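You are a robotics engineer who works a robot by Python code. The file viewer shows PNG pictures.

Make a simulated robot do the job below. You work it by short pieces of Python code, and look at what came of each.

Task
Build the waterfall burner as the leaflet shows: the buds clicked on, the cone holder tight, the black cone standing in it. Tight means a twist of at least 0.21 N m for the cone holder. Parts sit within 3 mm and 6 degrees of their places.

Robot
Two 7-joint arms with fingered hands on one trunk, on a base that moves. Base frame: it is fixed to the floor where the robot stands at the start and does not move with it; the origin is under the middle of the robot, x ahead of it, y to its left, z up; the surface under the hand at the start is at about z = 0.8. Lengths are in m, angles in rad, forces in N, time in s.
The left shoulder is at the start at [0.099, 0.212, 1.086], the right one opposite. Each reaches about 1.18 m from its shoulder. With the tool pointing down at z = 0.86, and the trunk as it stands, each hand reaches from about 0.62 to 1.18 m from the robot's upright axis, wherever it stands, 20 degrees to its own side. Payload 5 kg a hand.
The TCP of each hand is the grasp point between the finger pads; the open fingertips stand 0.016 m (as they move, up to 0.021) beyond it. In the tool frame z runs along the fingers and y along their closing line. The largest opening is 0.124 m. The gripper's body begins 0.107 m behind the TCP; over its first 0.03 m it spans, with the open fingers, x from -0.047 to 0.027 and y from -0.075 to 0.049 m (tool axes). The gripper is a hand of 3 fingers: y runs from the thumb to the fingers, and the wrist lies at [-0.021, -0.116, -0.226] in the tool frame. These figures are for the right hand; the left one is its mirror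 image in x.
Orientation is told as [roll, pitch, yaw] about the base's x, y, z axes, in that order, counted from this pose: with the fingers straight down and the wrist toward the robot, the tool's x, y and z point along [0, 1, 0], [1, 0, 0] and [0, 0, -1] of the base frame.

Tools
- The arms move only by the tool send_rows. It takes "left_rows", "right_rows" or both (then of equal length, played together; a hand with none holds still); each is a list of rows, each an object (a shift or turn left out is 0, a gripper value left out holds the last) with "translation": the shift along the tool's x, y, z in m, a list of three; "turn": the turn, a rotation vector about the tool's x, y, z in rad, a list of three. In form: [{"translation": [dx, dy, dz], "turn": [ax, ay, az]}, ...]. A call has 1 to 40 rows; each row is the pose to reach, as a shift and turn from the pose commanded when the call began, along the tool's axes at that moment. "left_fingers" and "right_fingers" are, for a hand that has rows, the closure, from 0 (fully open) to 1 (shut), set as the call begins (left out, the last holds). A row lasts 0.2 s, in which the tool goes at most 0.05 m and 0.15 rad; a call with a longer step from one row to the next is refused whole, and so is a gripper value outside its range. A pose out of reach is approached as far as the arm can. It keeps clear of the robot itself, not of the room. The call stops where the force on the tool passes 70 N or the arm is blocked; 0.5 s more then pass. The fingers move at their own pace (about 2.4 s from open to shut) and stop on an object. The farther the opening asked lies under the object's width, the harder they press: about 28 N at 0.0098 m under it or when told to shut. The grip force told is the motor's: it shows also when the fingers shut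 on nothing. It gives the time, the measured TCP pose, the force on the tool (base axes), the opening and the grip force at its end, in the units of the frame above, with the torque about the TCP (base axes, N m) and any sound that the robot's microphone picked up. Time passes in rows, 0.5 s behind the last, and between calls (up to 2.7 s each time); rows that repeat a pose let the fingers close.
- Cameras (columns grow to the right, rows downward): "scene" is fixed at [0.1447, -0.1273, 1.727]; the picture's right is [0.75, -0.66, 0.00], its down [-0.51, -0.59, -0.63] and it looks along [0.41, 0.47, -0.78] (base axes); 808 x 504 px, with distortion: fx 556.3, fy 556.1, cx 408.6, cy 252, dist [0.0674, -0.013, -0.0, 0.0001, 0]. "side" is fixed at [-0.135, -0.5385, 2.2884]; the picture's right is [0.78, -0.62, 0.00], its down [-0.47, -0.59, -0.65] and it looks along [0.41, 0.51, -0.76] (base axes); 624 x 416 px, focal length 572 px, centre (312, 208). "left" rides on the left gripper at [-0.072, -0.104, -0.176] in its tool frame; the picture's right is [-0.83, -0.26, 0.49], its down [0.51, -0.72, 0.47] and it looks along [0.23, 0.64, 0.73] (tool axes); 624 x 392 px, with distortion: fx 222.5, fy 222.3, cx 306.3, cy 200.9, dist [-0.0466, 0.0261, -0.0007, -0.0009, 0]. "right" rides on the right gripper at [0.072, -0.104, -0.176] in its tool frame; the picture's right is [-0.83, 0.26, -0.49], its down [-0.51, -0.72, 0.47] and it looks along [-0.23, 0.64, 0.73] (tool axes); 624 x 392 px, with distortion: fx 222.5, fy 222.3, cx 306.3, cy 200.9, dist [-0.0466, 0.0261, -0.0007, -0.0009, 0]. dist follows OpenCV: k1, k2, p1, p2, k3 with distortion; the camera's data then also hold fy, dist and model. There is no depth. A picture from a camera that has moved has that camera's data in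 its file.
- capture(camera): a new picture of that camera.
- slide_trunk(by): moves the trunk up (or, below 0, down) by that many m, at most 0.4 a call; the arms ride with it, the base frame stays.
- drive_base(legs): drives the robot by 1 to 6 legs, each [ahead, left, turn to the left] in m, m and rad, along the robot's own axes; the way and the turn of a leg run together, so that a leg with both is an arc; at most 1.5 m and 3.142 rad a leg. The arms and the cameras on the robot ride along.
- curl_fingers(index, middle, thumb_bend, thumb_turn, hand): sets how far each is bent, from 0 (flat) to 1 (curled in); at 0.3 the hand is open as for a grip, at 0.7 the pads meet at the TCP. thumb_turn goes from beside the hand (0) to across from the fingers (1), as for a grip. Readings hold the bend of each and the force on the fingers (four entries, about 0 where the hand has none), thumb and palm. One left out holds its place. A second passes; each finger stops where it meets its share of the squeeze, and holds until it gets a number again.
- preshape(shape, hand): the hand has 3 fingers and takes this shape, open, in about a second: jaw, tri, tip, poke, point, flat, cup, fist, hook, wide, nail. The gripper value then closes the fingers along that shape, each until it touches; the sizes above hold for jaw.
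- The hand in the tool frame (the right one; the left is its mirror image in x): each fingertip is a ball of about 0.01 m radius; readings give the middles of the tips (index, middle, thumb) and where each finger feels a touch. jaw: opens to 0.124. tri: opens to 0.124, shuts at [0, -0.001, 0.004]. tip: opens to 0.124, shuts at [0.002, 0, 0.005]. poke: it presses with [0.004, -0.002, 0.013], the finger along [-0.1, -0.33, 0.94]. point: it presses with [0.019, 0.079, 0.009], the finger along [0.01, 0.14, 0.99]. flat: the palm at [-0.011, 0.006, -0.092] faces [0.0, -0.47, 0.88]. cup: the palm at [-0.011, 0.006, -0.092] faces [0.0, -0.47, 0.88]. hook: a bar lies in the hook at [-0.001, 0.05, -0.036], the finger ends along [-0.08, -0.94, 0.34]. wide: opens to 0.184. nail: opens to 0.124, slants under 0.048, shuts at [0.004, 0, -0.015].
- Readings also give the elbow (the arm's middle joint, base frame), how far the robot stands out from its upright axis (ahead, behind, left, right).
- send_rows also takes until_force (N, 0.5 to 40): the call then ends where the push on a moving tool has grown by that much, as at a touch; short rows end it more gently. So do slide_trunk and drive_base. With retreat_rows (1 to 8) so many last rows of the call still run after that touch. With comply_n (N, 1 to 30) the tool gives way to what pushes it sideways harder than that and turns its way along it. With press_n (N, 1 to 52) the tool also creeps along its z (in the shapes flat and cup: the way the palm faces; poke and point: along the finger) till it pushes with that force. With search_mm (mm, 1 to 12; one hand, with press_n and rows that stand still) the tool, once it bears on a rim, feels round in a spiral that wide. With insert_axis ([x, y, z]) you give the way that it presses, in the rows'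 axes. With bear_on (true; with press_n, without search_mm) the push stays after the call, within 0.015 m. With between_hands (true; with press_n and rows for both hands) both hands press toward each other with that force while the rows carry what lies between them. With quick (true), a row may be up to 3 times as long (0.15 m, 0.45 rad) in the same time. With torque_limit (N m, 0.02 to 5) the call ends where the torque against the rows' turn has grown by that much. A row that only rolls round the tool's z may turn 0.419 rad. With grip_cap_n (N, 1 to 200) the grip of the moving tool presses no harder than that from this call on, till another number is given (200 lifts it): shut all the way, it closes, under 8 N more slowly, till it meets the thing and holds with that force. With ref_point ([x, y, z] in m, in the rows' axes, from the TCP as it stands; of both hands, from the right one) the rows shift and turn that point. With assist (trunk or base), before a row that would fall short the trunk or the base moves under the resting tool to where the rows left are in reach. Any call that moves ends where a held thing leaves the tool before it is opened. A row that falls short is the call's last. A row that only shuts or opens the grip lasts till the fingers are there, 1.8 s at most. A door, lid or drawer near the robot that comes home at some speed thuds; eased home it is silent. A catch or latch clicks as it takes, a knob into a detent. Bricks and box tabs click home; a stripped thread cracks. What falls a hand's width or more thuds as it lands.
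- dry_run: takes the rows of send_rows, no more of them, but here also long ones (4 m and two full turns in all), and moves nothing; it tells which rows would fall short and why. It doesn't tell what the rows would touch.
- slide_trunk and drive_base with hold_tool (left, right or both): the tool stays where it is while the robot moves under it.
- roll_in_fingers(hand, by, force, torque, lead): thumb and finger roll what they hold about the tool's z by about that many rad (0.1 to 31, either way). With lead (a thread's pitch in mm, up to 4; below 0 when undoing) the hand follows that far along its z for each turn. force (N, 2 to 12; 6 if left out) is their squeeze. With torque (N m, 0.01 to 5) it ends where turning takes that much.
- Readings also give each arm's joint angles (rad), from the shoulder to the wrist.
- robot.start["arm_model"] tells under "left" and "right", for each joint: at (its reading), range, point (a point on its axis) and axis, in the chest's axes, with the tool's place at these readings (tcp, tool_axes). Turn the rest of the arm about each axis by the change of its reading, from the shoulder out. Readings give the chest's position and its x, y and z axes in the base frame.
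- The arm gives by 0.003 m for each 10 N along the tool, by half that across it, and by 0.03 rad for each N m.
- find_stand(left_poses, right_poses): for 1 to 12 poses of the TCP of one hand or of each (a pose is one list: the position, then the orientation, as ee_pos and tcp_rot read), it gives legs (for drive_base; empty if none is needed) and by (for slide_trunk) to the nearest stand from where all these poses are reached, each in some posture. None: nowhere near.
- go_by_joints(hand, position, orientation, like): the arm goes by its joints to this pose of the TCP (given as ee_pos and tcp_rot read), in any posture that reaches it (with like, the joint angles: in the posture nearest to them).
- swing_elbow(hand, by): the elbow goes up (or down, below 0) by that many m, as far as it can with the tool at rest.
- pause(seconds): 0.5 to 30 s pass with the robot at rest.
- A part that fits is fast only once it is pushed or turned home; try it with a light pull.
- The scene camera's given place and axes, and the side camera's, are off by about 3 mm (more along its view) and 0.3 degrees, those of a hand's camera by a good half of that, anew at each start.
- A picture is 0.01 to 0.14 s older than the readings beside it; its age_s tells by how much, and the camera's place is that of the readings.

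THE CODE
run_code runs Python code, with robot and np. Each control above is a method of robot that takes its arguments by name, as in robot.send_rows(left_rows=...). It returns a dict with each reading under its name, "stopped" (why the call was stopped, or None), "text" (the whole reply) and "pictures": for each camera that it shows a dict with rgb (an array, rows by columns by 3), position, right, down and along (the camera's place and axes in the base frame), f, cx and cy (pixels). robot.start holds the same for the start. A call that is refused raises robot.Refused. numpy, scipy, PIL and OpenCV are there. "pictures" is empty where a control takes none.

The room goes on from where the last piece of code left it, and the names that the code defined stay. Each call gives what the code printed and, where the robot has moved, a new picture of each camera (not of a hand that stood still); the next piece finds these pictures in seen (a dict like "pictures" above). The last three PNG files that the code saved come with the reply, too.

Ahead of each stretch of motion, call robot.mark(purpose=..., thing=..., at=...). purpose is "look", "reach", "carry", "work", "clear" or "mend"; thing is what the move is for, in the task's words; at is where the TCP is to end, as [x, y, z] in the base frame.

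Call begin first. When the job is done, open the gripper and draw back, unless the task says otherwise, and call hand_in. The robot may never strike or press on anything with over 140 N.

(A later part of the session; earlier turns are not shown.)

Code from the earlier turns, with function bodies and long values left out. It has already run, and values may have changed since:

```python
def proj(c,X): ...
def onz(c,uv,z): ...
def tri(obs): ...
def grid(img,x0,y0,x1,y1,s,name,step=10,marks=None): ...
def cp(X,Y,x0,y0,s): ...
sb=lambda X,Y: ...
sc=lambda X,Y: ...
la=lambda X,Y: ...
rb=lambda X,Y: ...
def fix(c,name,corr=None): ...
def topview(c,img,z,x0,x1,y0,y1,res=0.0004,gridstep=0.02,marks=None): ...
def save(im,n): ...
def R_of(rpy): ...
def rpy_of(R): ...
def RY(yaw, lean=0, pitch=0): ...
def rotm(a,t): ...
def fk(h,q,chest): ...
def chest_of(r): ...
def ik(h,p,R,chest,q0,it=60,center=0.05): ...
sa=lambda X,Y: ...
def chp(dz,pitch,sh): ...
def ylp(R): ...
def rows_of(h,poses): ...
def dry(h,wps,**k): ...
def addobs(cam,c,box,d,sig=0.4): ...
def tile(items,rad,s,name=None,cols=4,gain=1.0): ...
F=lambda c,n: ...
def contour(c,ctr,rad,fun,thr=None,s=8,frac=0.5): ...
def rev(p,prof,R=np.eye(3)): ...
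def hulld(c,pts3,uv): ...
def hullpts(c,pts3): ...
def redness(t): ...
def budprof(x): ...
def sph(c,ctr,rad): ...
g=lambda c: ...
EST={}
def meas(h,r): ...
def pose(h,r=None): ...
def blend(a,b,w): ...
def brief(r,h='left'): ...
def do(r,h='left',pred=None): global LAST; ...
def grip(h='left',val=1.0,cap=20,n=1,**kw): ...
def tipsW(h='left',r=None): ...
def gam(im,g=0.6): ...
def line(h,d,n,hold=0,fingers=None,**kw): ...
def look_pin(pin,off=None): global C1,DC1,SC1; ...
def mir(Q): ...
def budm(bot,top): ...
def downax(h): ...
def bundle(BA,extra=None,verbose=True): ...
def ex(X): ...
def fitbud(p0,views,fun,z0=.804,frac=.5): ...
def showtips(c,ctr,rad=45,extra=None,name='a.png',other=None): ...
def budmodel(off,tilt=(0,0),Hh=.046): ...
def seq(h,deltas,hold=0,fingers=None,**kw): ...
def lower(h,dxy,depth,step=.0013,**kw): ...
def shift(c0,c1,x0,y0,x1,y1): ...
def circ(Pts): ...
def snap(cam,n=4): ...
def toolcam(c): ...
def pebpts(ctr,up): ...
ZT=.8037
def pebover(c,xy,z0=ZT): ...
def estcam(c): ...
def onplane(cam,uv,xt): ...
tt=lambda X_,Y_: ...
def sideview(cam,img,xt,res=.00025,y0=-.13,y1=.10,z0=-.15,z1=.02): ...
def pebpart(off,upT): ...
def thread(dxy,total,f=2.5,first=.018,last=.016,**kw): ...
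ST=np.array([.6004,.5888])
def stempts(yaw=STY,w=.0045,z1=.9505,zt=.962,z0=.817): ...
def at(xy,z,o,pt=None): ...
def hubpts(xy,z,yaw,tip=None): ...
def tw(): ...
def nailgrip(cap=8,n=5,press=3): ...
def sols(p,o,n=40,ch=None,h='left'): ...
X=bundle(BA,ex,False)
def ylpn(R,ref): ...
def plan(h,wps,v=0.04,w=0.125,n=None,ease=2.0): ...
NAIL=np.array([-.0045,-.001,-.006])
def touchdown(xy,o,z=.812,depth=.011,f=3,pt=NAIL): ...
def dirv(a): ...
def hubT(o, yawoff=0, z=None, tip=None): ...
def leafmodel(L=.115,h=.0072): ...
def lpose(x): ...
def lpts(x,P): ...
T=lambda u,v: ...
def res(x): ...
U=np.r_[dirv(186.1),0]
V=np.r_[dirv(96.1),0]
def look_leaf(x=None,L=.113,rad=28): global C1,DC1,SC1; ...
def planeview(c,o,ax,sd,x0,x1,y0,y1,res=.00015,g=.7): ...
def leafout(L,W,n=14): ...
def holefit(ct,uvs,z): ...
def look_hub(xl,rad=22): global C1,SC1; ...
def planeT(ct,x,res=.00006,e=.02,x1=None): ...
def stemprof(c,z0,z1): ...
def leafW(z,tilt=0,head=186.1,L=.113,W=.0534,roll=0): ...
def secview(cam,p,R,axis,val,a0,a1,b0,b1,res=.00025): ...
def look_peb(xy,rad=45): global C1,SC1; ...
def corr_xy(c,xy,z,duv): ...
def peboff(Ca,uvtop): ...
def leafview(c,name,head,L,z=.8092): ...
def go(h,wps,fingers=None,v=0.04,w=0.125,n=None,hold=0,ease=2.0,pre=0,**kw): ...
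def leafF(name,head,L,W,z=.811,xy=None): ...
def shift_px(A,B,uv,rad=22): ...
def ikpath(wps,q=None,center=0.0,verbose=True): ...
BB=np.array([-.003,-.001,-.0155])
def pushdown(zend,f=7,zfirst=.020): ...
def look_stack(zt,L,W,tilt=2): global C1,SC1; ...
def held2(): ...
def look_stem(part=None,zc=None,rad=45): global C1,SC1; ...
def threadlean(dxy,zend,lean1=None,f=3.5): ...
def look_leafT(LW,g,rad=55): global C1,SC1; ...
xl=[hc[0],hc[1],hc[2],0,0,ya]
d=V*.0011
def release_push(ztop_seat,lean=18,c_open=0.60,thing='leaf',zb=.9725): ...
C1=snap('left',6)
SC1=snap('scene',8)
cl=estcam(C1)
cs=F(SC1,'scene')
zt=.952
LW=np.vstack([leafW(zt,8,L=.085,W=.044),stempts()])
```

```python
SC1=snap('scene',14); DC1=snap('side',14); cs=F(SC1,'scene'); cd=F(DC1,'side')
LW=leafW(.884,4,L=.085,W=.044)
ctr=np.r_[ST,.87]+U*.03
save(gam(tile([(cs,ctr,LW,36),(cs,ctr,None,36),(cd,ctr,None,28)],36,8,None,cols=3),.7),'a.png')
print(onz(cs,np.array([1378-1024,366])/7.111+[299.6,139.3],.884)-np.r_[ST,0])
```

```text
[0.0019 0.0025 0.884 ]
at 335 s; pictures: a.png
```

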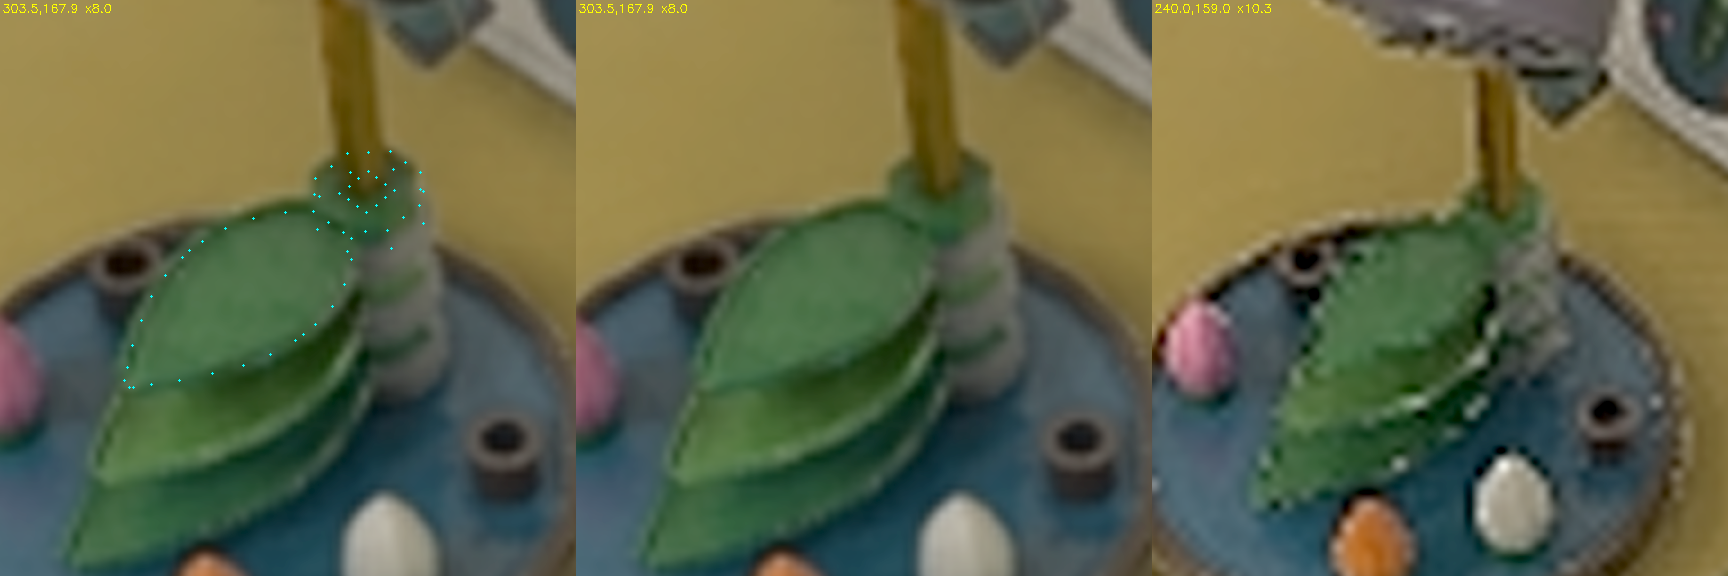

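```python
p,R=EST['left']; P5=X['P5'][:2]; oP=[184,5,0]
TIPE=np.array([-.001,-.001,.0168])    # floor point between the tips in the tip shape
robot.mark(purpose='reach',thing='fourth pebble',at=at(P5,ZT,oP,TIPE).round(4).tolist())
wp=[(p+[0,0,.02],[96,17,-1]),(np.array([.607,.54,.998]),[104,13,-1]),(np.array([.63,.32,.985]),[140,6,0]),(np.array([.595,.03,.925]),[180,5,0]),(at(P5,.875,oP,TIPE),oP)]
ikpath([('a',p_,o_) for p_,o_ in wp+[(at(P5,ZT,oP,TIPE),oP)]])
r=go('left',wp,fingers=0.45,ease=1.7)
r=do(robot.preshape(shape='tip',hand='left'))
r=go('left',[(at(P5,.828,oP,TIPE),oP)],v=.007,fingers=0.66,hold=1)
look_peb(P5)
print(tipsW()-np.r_[P5,0])
```

```text
a err 0.0000 margin 0.42 [ 1.98  1.33 -2.13  1.93 -2.34  1.5  -0.59] elbow [0.18 0.67 1.35]
a err 0.0000 margin 0.33 [ 1.99  1.21 -2.09  1.92 -2.17  1.68 -0.47] elbow [0.23 0.65 1.37]
a err 0.0000 margin 0.10 [ 1.83  0.76 -1.9   1.66 -1.55  1.91  0.24] elbow [0.4  0.52 1.34]
a err 0.0000 margin 0.10 [ 1.65  0.37 -1.75  1.43 -1.17  1.7   1.08] elbow [0.48 0.35 1.27]
a err 0.0000 margin 0.32 [ 1.6   0.25 -1.75  1.33 -1.17  1.63  1.16] elbow [0.49 0.29 1.24]
a err 0.0000 margin 0.38 [ 1.52  0.21 -1.79  1.23 -1.22  1.58  1.09] elbow [0.48 0.28 1.2 ]
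t 339.0 stopped: None | left [ 0.5855 -0.0384  0.8934] [-176.12    4.98    0.12] F [0.0, -0.9, 0.0] T [-0.01, 0.0, -0.02] w 0.0692 g 0.0
   tips [[-0.0006, 0.0423, 0.0021], [0.0127, -0.0033, -0.0562], [0.0019, -0.0445, 0.0011]] ff [0.0, 0.0, 0.0, 0.1, 0.0, 0.1] bend [0.49, 0.93, 0.5, 1.0] q [1.703, 0.227, -1.901, 1.344, -1.042, 1.539, 1.124] elb [0.501, 0.2849, 1.2792]
t 339.9 stopped: None | left [ 0.5856 -0.0385  0.8934] [-176.12    4.87    0.12] F [0.2, -0.6, 0.2] T [0.02, 0.0, -0.03] w 0.1105 g 0.0
   tips [[0.0005, 0.0709, 0.0027], [0.0127, -0.0033, -0.0562], [0.0002, -0.0721, 0.0021]] ff [0.1, 0.0, 0.0, 0.0, 0.1, 0.0] bend [0.31, 0.93, 0.34, 0.98] q [1.703, 0.227, -1.901, 1.346, -1.042, 1.538, 1.122] elb [0.5028, 0.2881, 1.2766]
t 342.1 stopped: None | left [ 0.5854 -0.0411  0.8449] [-175.6     5.1     0.17] F [1.1, -0.2, -1.0] T [0.01, 0.01, 0.01] w 0.0419 g 0.1
   tips [[-0.0006, 0.0302, 0.0049], [0.0128, -0.0039, -0.0576], [0.0003, -0.0311, 0.004]] ff [0.0, 0.0, 0.0, 0.0, 0.0, 0.1] bend [0.56, 0.93, 0.57, 1.0] q [1.641, 0.201, -1.92, 1.278, -1.075, 1.506, 1.087] elb [0.4971, 0.2739, 1.2488]
[[-0.0309 -0.0043  0.8399]
 [ 0.0044 -0.0206  0.901 ]
 [ 0.0303 -0.0007  0.8408]]
at 342 s; pictures: scene, left, side, a.png
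```

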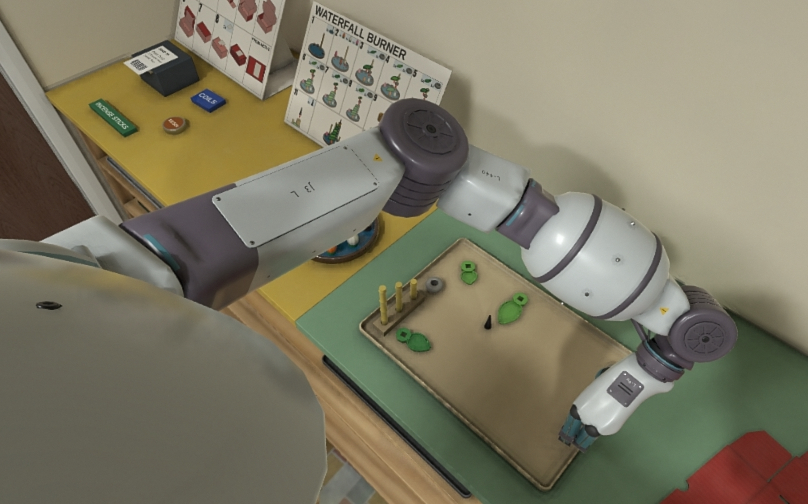

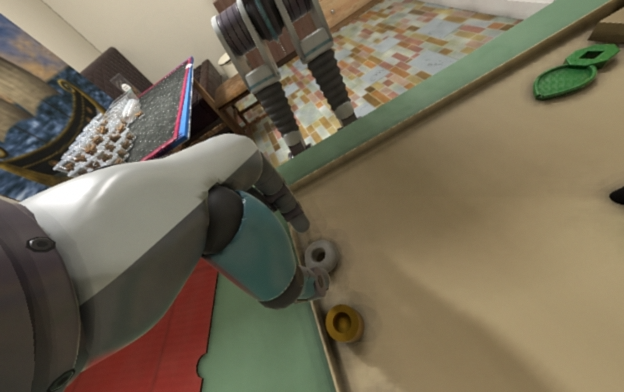

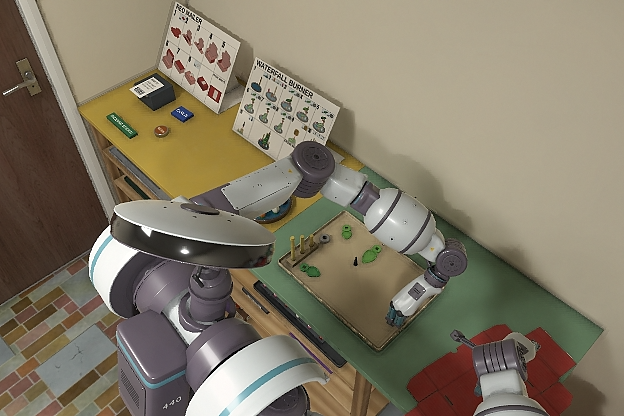

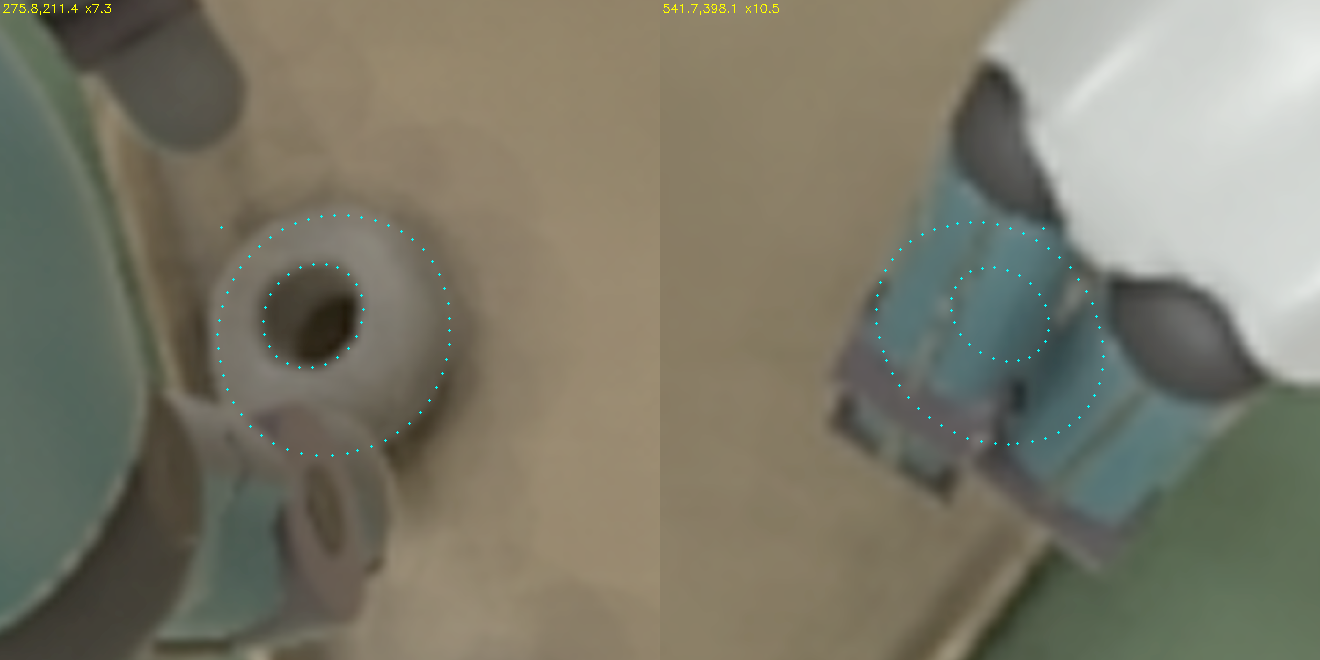

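```python
BT=np.array([-.0005,-.0005,.0045])
xy=corr_xy(estcam(C1),P5,.811,np.array([-3,-1])/7.33); print(xy-P5)
r=touchdown(xy,oP,z=.824,depth=.012,pt=BT)
r=nailgrip(cap=6,n=6,press=3)
Ca=snap('left',4)
if held2():
    robot.mark(purpose='carry',thing='fourth pebble',at=[.599,.588,.90])
    r=seq('left',[[0,0,d] for d in (.001,.003,.006,.010,.016,.023)]); tw()
Cb=snap('left',5); p,R=EST['left']
off=np.array([-.0002,-.0005,.0085]); upT=R.T@[0,0,1.]
save(gam(tile([(toolcam(Ca),off,pebpart(off,upT),30),(toolcam(Cb),off,pebpart(off,upT),30)],30,11,None,cols=2),.6),'a.png')
```

```text
[-0.0003 -0.0004]
t 344.8 stopped: stopped in row 11 (left hand): the force on the tool changed by as much as was asked; the commanded pose now lies on the row's line, as far along as the tool got | left [ 0.5865 -0.0396  0.8202] [-176.12    5.04    0.06] F [-0.2, 0.2, -0.4] T [0.01, 0.0, 0.02] w 0.0422 g 0.2
   tips [[-0.0006, 0.0302, 0.0049], [0.013, -0.0046, -0.0565], [0.0003, -0.0311, 0.004]] ff [0.2, 0.1, 0.1, 0.0, 0.4, 0.0] bend [0.56, 0.93, 0.57, 1.0] q [1.613, 0.188, -1.93, 1.241, -1.093, 1.499, 1.059] elb [0.4949, 0.2676, 1.2334]
   >> left_touch: [-, -, [0.0086, -0.035, 0.0155]]
   >> stopped in row 11 (left hand): the force on the tool changed by as much as was asked; the commanded pose now lies on the row's line, as far along as the tool got
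   touch world [None, None, [0.6219, -0.0444, 0.804]] tips z [0.8153 0.8162]
t 346.8 stopped: None | left [ 0.5851 -0.0388  0.8199] [-176.13    5.04    0.  ] F [0.0, -0.3, 2.9] T [-0.03, 0.07, 0.0] w 0.0298 g 5.3
   tips [[-0.0009, 0.0265, 0.0055], [0.0125, -0.0033, -0.0698], [0.0001, -0.0249, 0.0043]] ff [7.1, 0.0, 0.0, 0.1, 4.8, 0.0] bend [0.59, 1.0, 0.61, 1.0] q [1.611, 0.188, -1.93, 1.241, -1.093, 1.499, 1.059] elb [0.4949, 0.2676, 1.2334]
   >> left_mean force: [0.05, -0.27, 2.62]
   >> left_touch: [[-0.0016, 0.0224, 0.0081], -, [-0.0017, -0.017, 0.0063]]
   touch world [[0.5626, -0.038, 0.812], None, [0.6019, -0.0354, 0.8138]] tips z [0.8145 0.8156]
t 348.5 stopped: None | left [ 0.5854 -0.0404  0.8419] [-176.12    5.04    0.06] F [-0.4, 0.1, -0.3] T [-0.02, -0.04, 0.03] w 0.0299 g 6.2
   tips [[-0.0009, 0.0265, 0.0055], [0.0131, -0.0037, -0.0717], [0.0001, -0.0249, 0.0043]] ff [4.5, 0.1, 0.0, 0.1, 4.4, 0.1] bend [0.59, 1.0, 0.61, 1.0] q [1.635, 0.201, -1.918, 1.274, -1.082, 1.511, 1.08] elb [0.4972, 0.2752, 1.247]
   >> left_touch: [[0.0016, 0.0185, 0.0048], -, [-0.0019, -0.0169, 0.005]]
   touch world [[0.5669, -0.042, 0.8375], None, [0.602, -0.0361, 0.8376]] tips z [0.837  0.8381]
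at 348 s; pictures: scene, left, side, a.png
```

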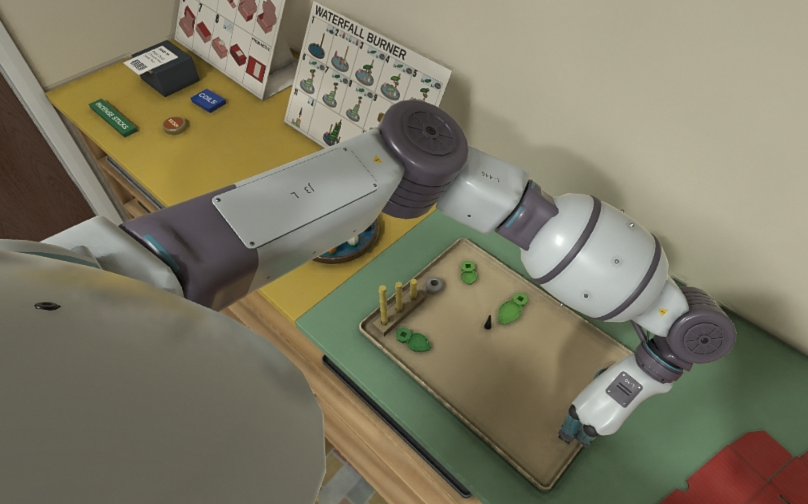

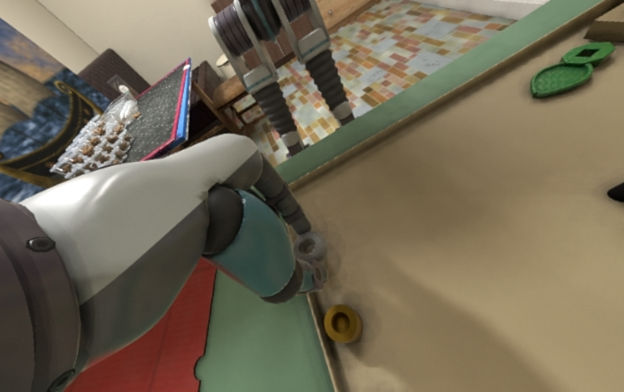

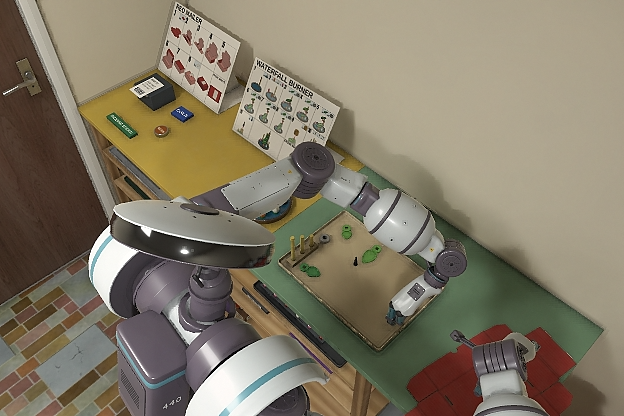

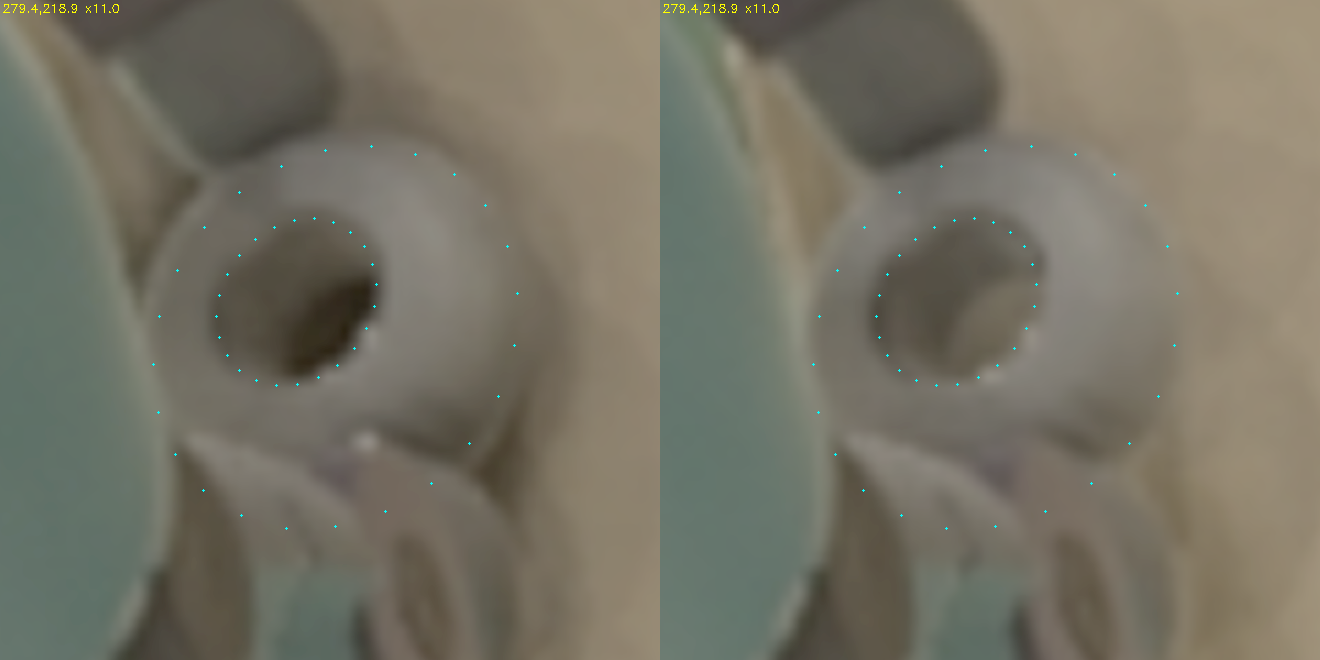

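```python
off=np.array([-.0003,0,.0085]); oS=[125,6,0]; p,R=EST['left']
tgt=at(ST,.9745,oS,off)
wp=[(p+[0,.006,.05],[184,5,0]),(np.array([.62,.27,.985]),[155,6,0]),(np.array([.608,.50,1.003]),[129,6,0]),(tgt+[0,-.008,.008],oS),(tgt,oS)]
r=go('left',wp,v=.036,ease=2.5,hold=1)
look_stem(pebpart(off,upT))
```

```text
t 353.5 stopped: None | left [0.5979 0.5894 0.9813] [125.13   5.67  -0.06] F [-0.8, 0.9, -0.2] T [0.0, -0.05, 0.03] w 0.0314 g 6.2
   tips [[-0.0009, 0.0265, 0.0055], [0.0131, -0.0037, -0.0717], [-0.0008, -0.0251, 0.0032]] ff [4.3, 0.0, 0.0, 0.0, 4.4, 0.1] bend [0.59, 1.0, 0.6, 1.0] q [2.056, 1.141, -2.185, 1.688, -1.861, 1.721, -0.372] elb [0.2562, 0.6378, 1.3796]
   >> left_touch: [[0.0002, 0.0191, 0.0065], -, [-0.0032, -0.0166, 0.0053]]
part centre - stem [-0.0016  0.0013  0.9729]
at 353 s; pictures: scene, left, side, a.png
```

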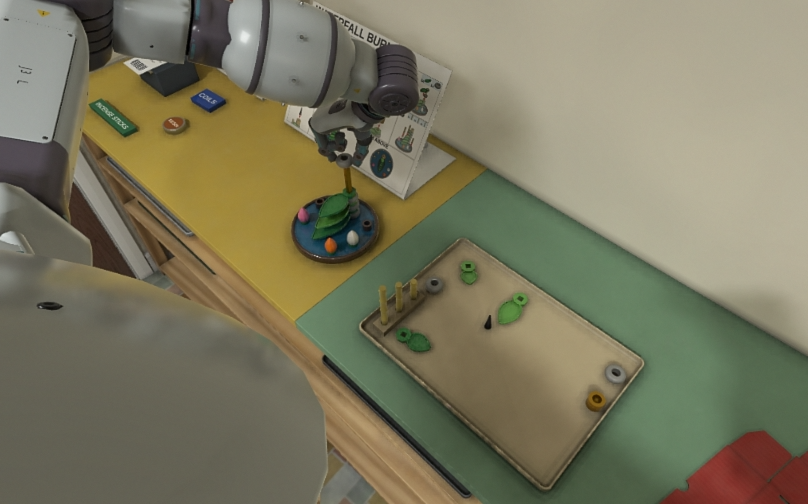

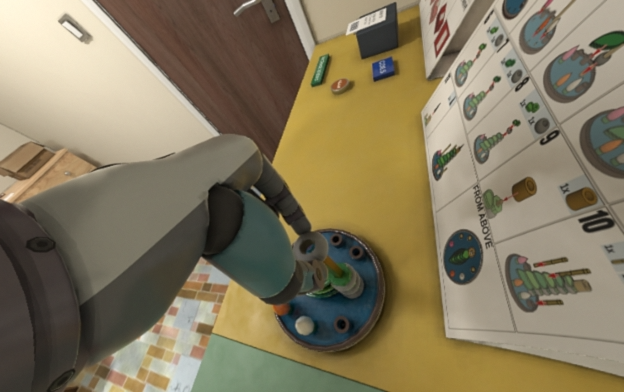

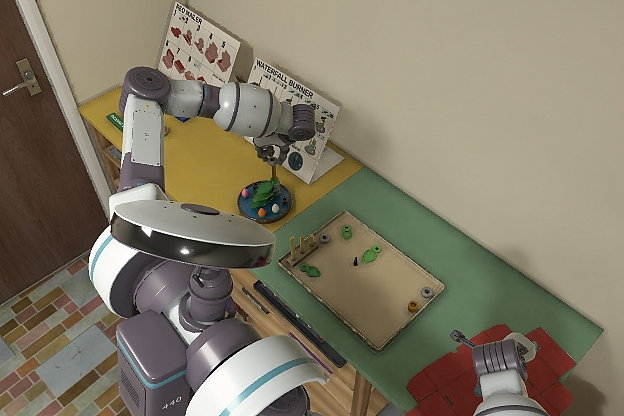

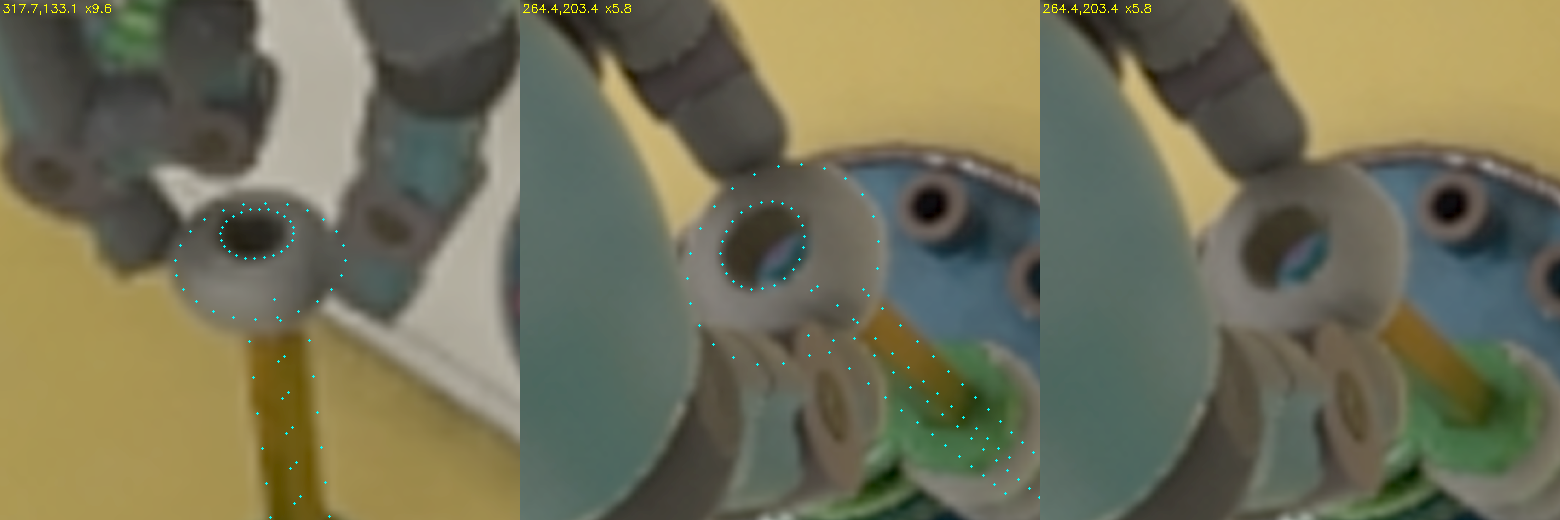

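```python
r=threadlean((.0016,-.0012),.8865,None)
look_stem(pebpart(off,EST['left'][1].T@[0,0,1.]))
```

```text
t 356.0 stopped: stopped in row 10 (left hand): the force on the tool changed by as much as was asked; the commanded pose now lies on the row's line, as far along as the tool got | left [0.5986 0.5881 0.9591] [125.13   5.79  -0.06] F [-0.5, 2.3, 1.6] T [-0.03, 0.02, 0.0] w 0.0261 g 6.0
   tips [[-0.0012, 0.0246, 0.0052], [0.0131, -0.0037, -0.0717], [-0.0002, -0.0211, 0.0034]] ff [5.3, 0.0, 0.0, 0.1, 3.2, 0.0] bend [0.59, 1.0, 0.62, 1.0] q [2.012, 1.126, -2.182, 1.669, -1.869, 1.688, -0.356] elb [0.2665, 0.6299, 1.3698]
   >> left_touch: [[0.0001, 0.0169, 0.008], -, [-0.0011, -0.0128, 0.0076]]
   >> stopped in row 10 (left hand): the force on the tool changed by as much as was asked; the commanded pose now lies on the row's line, as far along as the tool got
   touch world [[0.5894, 0.6023, 0.9511], None, [0.6075, 0.5787, 0.9516]] tips z [0.9541 0.9557]
part centre [0.5995 0.5888 0.9507]
part centre - stem [-0.0009 -0.      0.9507]
at 356 s; pictures: scene, left, side, a.png
```

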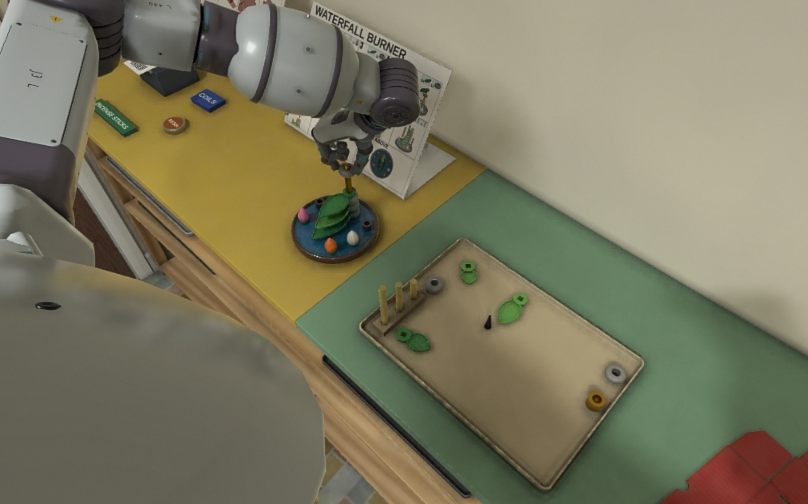

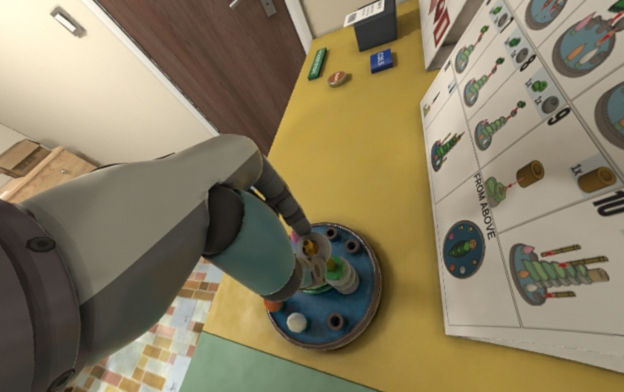

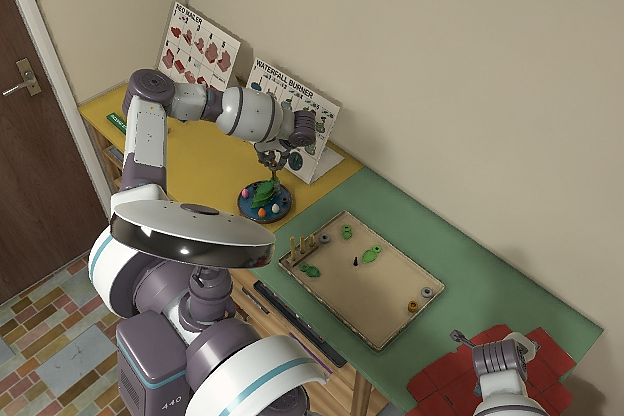

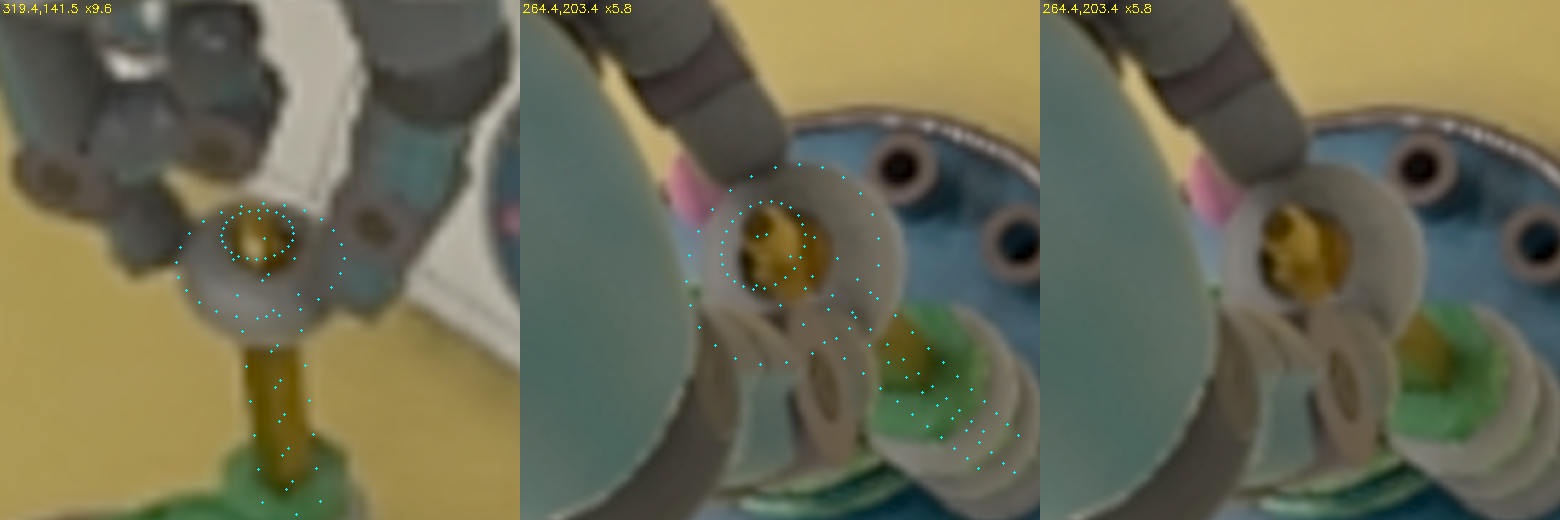

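```python
off=np.array([-.0025,.001,.0125])
r=seq('left',[[-.0003,.0016,-z] for z in [.001,.003,.006,.01]+list(np.arange(.015,.048,.005))+list(np.arange(.048,.0605,.002))],until_force=4); tw()
look_stem(pebpart(off,EST['left'][1].T@[0,0,1.]))
```

```text
t 357.2 stopped: stopped in row 4 (left hand): the force on the tool changed by as much as was asked; the commanded pose now lies on the row's line, as far along as the tool got | left [0.6013 0.5888 0.9574] [125.13   5.67  -0.06] F [0.0, -0.2, -0.5] T [-0.01, -0.02, 0.02] w 0.0224 g 6.0
   tips [[-0.0024, 0.0178, 0.0046], [0.0131, -0.0037, -0.0717], [-0.0006, -0.017, 0.002]] ff [0.0, 0.0, 0.0, 0.0, 0.2, 0.1] bend [0.64, 1.0, 0.64, 1.0] q [2.009, 1.126, -2.178, 1.665, -1.871, 1.686, -0.358] elb [0.2644, 0.6299, 1.366]
   >> stopped in row 4 (left hand): the force on the tool changed by as much as was asked; the commanded pose now lies on the row's line, as far along as the tool got
   touch world [] tips z [0.9531 0.9555]
part centre - stem [0.0034 0.003  0.9452]
at 358 s; pictures: scene, left, side, a.png
```

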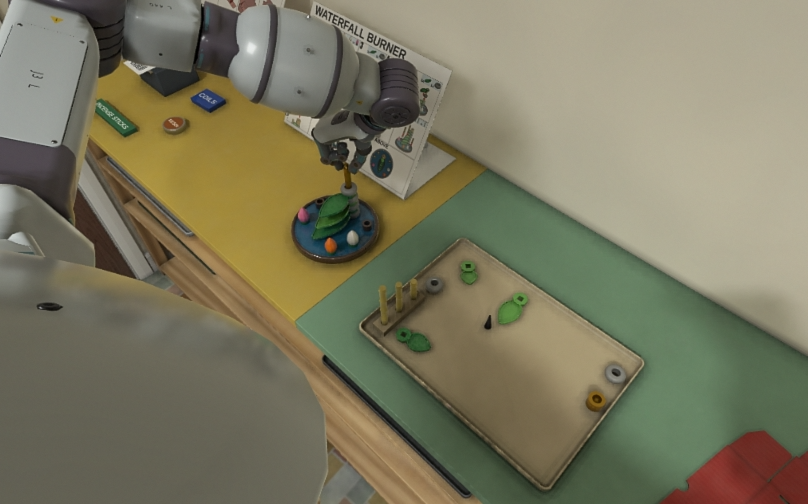

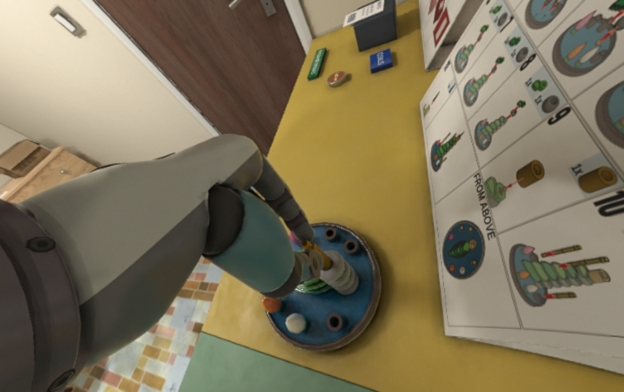

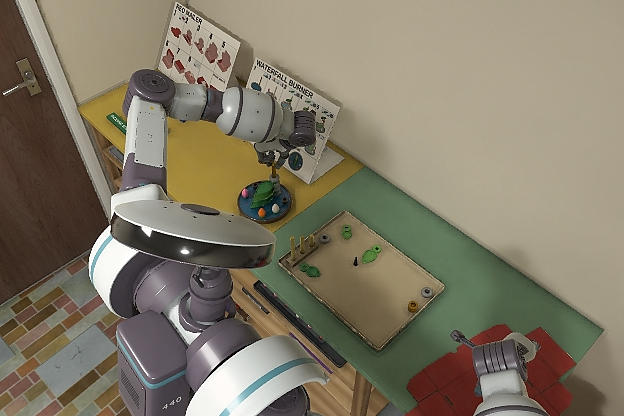

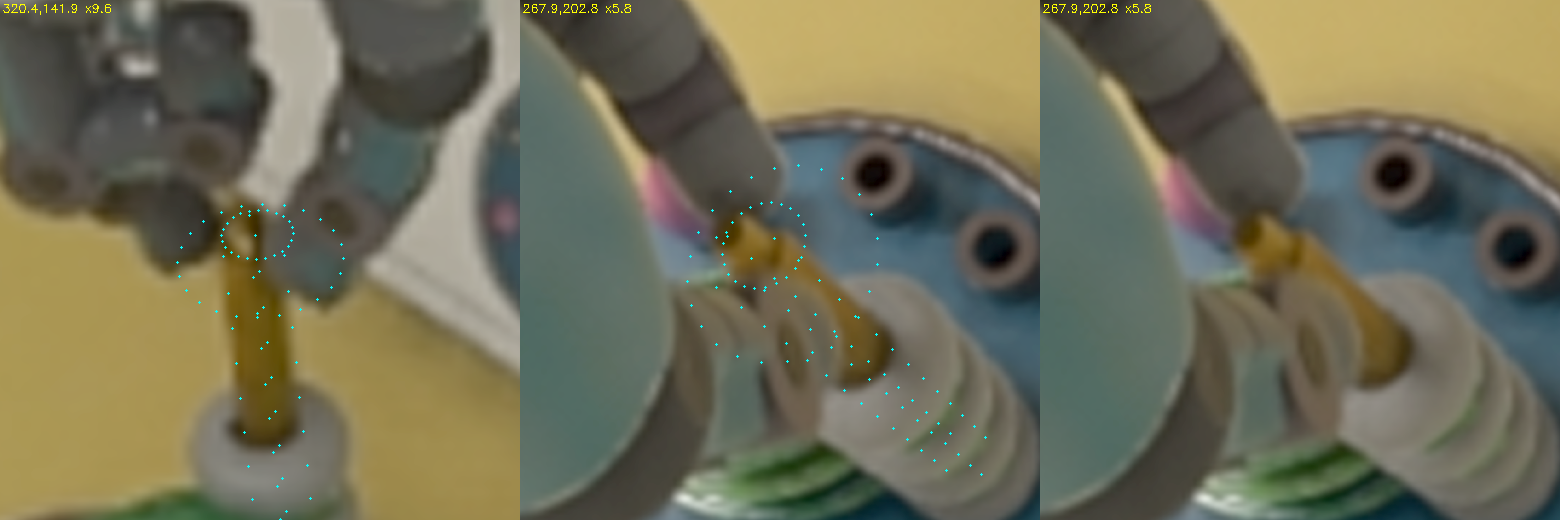

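```python
p,R=EST['left']
g4=X['L4'][:2]+dirv(189)*.023; o2=[99,0,-1]
robot.mark(purpose='reach',thing='fourth leaf',at=at(g4,ZT,o2,NAIL).round(4).tolist())
wp=[(p+[0,0,.032],[125,5.7,0]),(np.array([.612,.545,1.005]),[122,4,0]),(np.array([.67,.33,.97]),[108,1,-1]),(at(g4,.90,o2,NAIL)+[0,.02,0],o2),(at(g4,.872,o2,NAIL),o2)]
r=go('left',wp,fingers=0.3,pre=1,ease=2)
r=do(robot.preshape(shape='nail',hand='left'))
r=go('left',[(at(g4,.824,o2,NAIL),o2)],v=.008,fingers=0.65,hold=1)
LW4=leafF('L4',189,.071,.0395); look_leafT(LW4,g4)
```

```text
t 362.0 stopped: None | left [0.6892 0.1944 0.8655] [99.23  0.23 -1.2 ] F [0.0, 0.3, -1.2] T [0.0, -0.02, 0.03] w 0.084 g 0.1
   tips [[-0.0005, 0.0524, 0.0054], [0.0129, -0.0039, -0.0576], [0.0004, -0.0544, 0.0026]] ff [0.0, 0.1, 0.0, 0.1, 0.0, 0.0] bend [0.42, 0.93, 0.44, 1.0] q [1.785, 0.449, -2.082, 1.52, -1.785, 1.681, -0.281] elb [0.4768, 0.3884, 1.311]
t 362.9 stopped: None | left [0.6893 0.1942 0.8657] [99.23  0.23 -1.09] F [-0.1, -0.6, -0.1] T [-0.01, 0.02, -0.01] w 0.122 g 0.3
   tips [[-0.0013, 0.0702, 0.0037], [0.0129, -0.0039, -0.0576], [0.0008, -0.0726, 0.002]] ff [0.1, 0.0, 0.0, 0.0, 0.0, 0.1] bend [0.31, 0.93, 0.3, 0.97] q [1.787, 0.45, -2.08, 1.52, -1.785, 1.679, -0.281] elb [0.4749, 0.394, 1.3093]
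t 365.2 stopped: None | left [0.6887 0.1913 0.8178] [98.72  0.06 -1.2 ] F [0.3, -0.7, 0.7] T [0.01, -0.03, -0.01] w 0.0418 g 0.2
   tips [[-0.0024, 0.0315, -0.014], [0.0121, -0.005, -0.0599], [-0.0031, -0.0306, -0.0162]] ff [0.0, 0.0, 0.0, 0.1, 0.0, 0.1] bend [0.67, 0.95, 0.47, 1.0] q [1.721, 0.419, -2.096, 1.456, -1.82, 1.634, -0.288] elb [0.477, 0.3743, 1.2812]
at 365 s; pictures: scene, left, side, a.png
```

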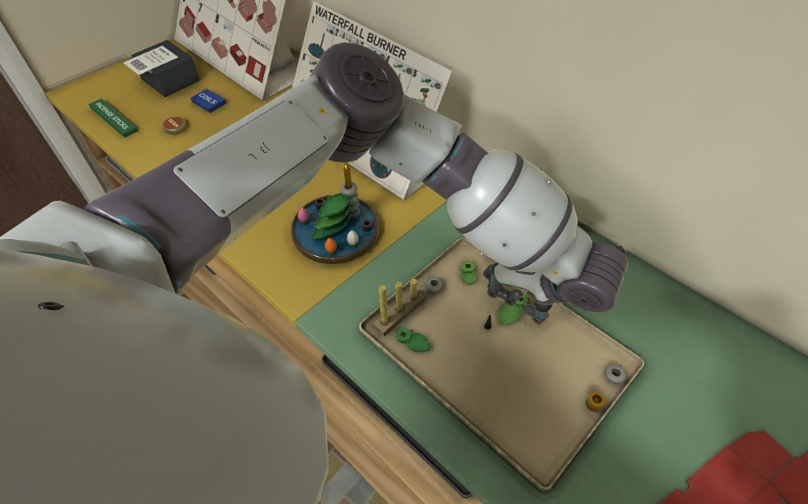

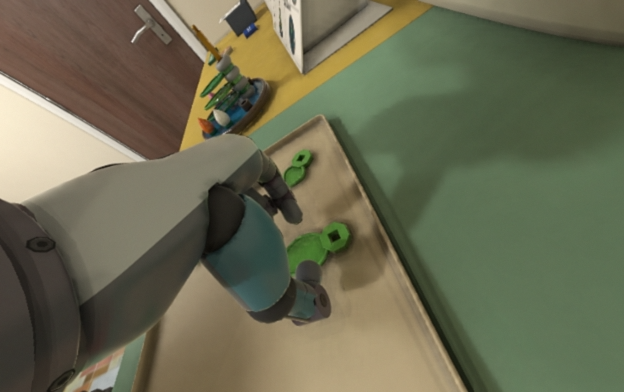

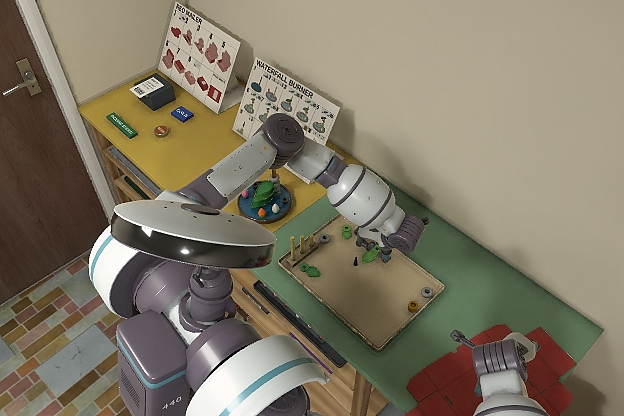

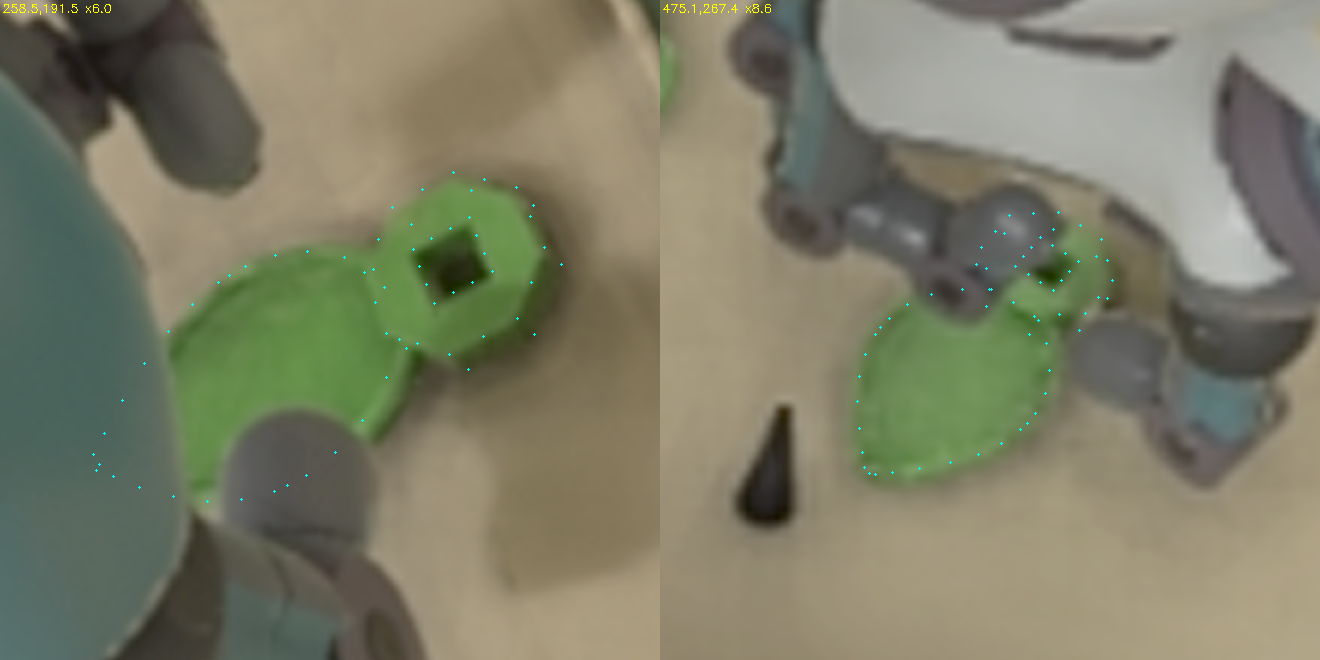

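```python
def pickleaf(g,o2,thing,at_,cap=7):
    global Ca,Cb
    r=touchdown(g,o2,z=.810,depth=.010)
    r=nailgrip(cap=cap,n=6,press=5)
    Ca=snap('left',5)
    if held2():
        robot.mark(purpose='carry',thing=thing,at=at_)
        r=seq('left',[[0,0,d_] for d_ in (.001,.0025,.0045,.007,.010,.014,.017)],hold=1); tw()
    Cb=snap('left',6)
hub4=corr_xy(estcam(C1),X['L4'][:2],.811,np.array([-1,3])/6.); d=hub4-X['L4'][:2]; print(d)
pickleaf(g4+d,o2,'fourth leaf',[.573,.586,.905])
o_=np.array([-.024,0,-.01]); pa,Ra=Ca['est']; LT=(leafF('L4',189,.071,.0395,xy=hub4)-pa)@Ra
save(gam(tile([(toolcam(Ca),o_,LT,36),(toolcam(Cb),o_,None,36)],36,9,None,cols=2),.6),'a.png')
print(shift_px(Ca,Cb,proj(toolcam(Ca),[-.027,0,-.011]),18))
```

```text
[-0.0003 -0.0004]
t 367.6 stopped: stopped in row 9 (left hand): the force on the tool changed by as much as was asked; the commanded pose now lies on the row's line, as far along as the tool got | left [0.6903 0.1923 0.7995] [98.61 -0.29 -0.97] F [-0.3, -1.0, 1.0] T [0.01, 0.0, -0.01] w 0.0437 g 0.1
   tips [[-0.0033, 0.0319, -0.0148], [0.013, -0.005, -0.0573], [-0.0031, -0.0331, -0.0177]] ff [0.7, 0.0, 0.0, 0.0, 0.0, 0.1] bend [0.66, 0.93, 0.47, 1.0] q [1.695, 0.408, -2.1, 1.424, -1.829, 1.613, -0.298] elb [0.4785, 0.3738, 1.27]
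   >> left_touch: [[-0.0076, 0.0266, -0.0048], -, -]
   >> stopped in row 9 (left hand): the force on the tool changed by as much as was asked; the commanded pose now lies on the row's line, as far along as the tool got
   touch world [[0.6939, 0.2197, 0.8047], None, None] tips z [0.8148 0.8166]
t 369.9 stopped: None | left [0.6896 0.1914 0.7999] [98.72 -0.23 -0.97] F [-1.0, -0.5, 5.0] T [0.06, -0.02, 0.03] w 0.0329 g 7.3
   tips [[-0.0043, 0.0265, -0.0138], [0.0131, -0.0029, -0.0712], [-0.0033, -0.0284, -0.016]] ff [8.3, 0.0, 0.1, 0.0, 7.1, 0.1] bend [0.71, 1.0, 0.5, 1.0] q [1.693, 0.407, -2.098, 1.421, -1.829, 1.611, -0.298] elb [0.4823, 0.3732, 1.2708]
   >> left_mean force: [-0.85, -0.69, 5.12]
   >> left_touch: [[-0.0009, 0.0194, -0.0058], -, [0.0019, -0.0201, -0.007]]
   touch world [[0.6876, 0.2106, 0.806], None, [0.6908, 0.1711, 0.8066]] tips z [0.8141 0.8154]
t 371.7 stopped: None | left [0.6904 0.1921 0.8142] [98.61 -0.29 -0.86] F [-0.5, 0.1, -0.3] T [-0.01, 0.01, 0.01] w 0.032 g 7.0
   tips [[-0.0048, 0.0264, -0.0142], [0.0131, -0.0029, -0.0712], [-0.0033, -0.0284, -0.016]] ff [5.6, 0.0, 0.1, 0.1, 5.8, 0.0] bend [0.71, 1.0, 0.5, 1.0] q [1.714, 0.419, -2.093, 1.447, -1.822, 1.627, -0.297] elb [0.4752, 0.3776, 1.2797]
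   >> left_touch: [[0.0012, 0.0187, -0.007], -, [0.0016, -0.0198, -0.0068]]
   touch world [[0.6865, 0.2103, 0.8215], None, [0.6918, 0.1722, 0.8207]] tips z [0.8288 0.8298]
(array([0.91, 0.83], dtype=float32), 0.994)
at 372 s; pictures: scene, left, side, a.png
```

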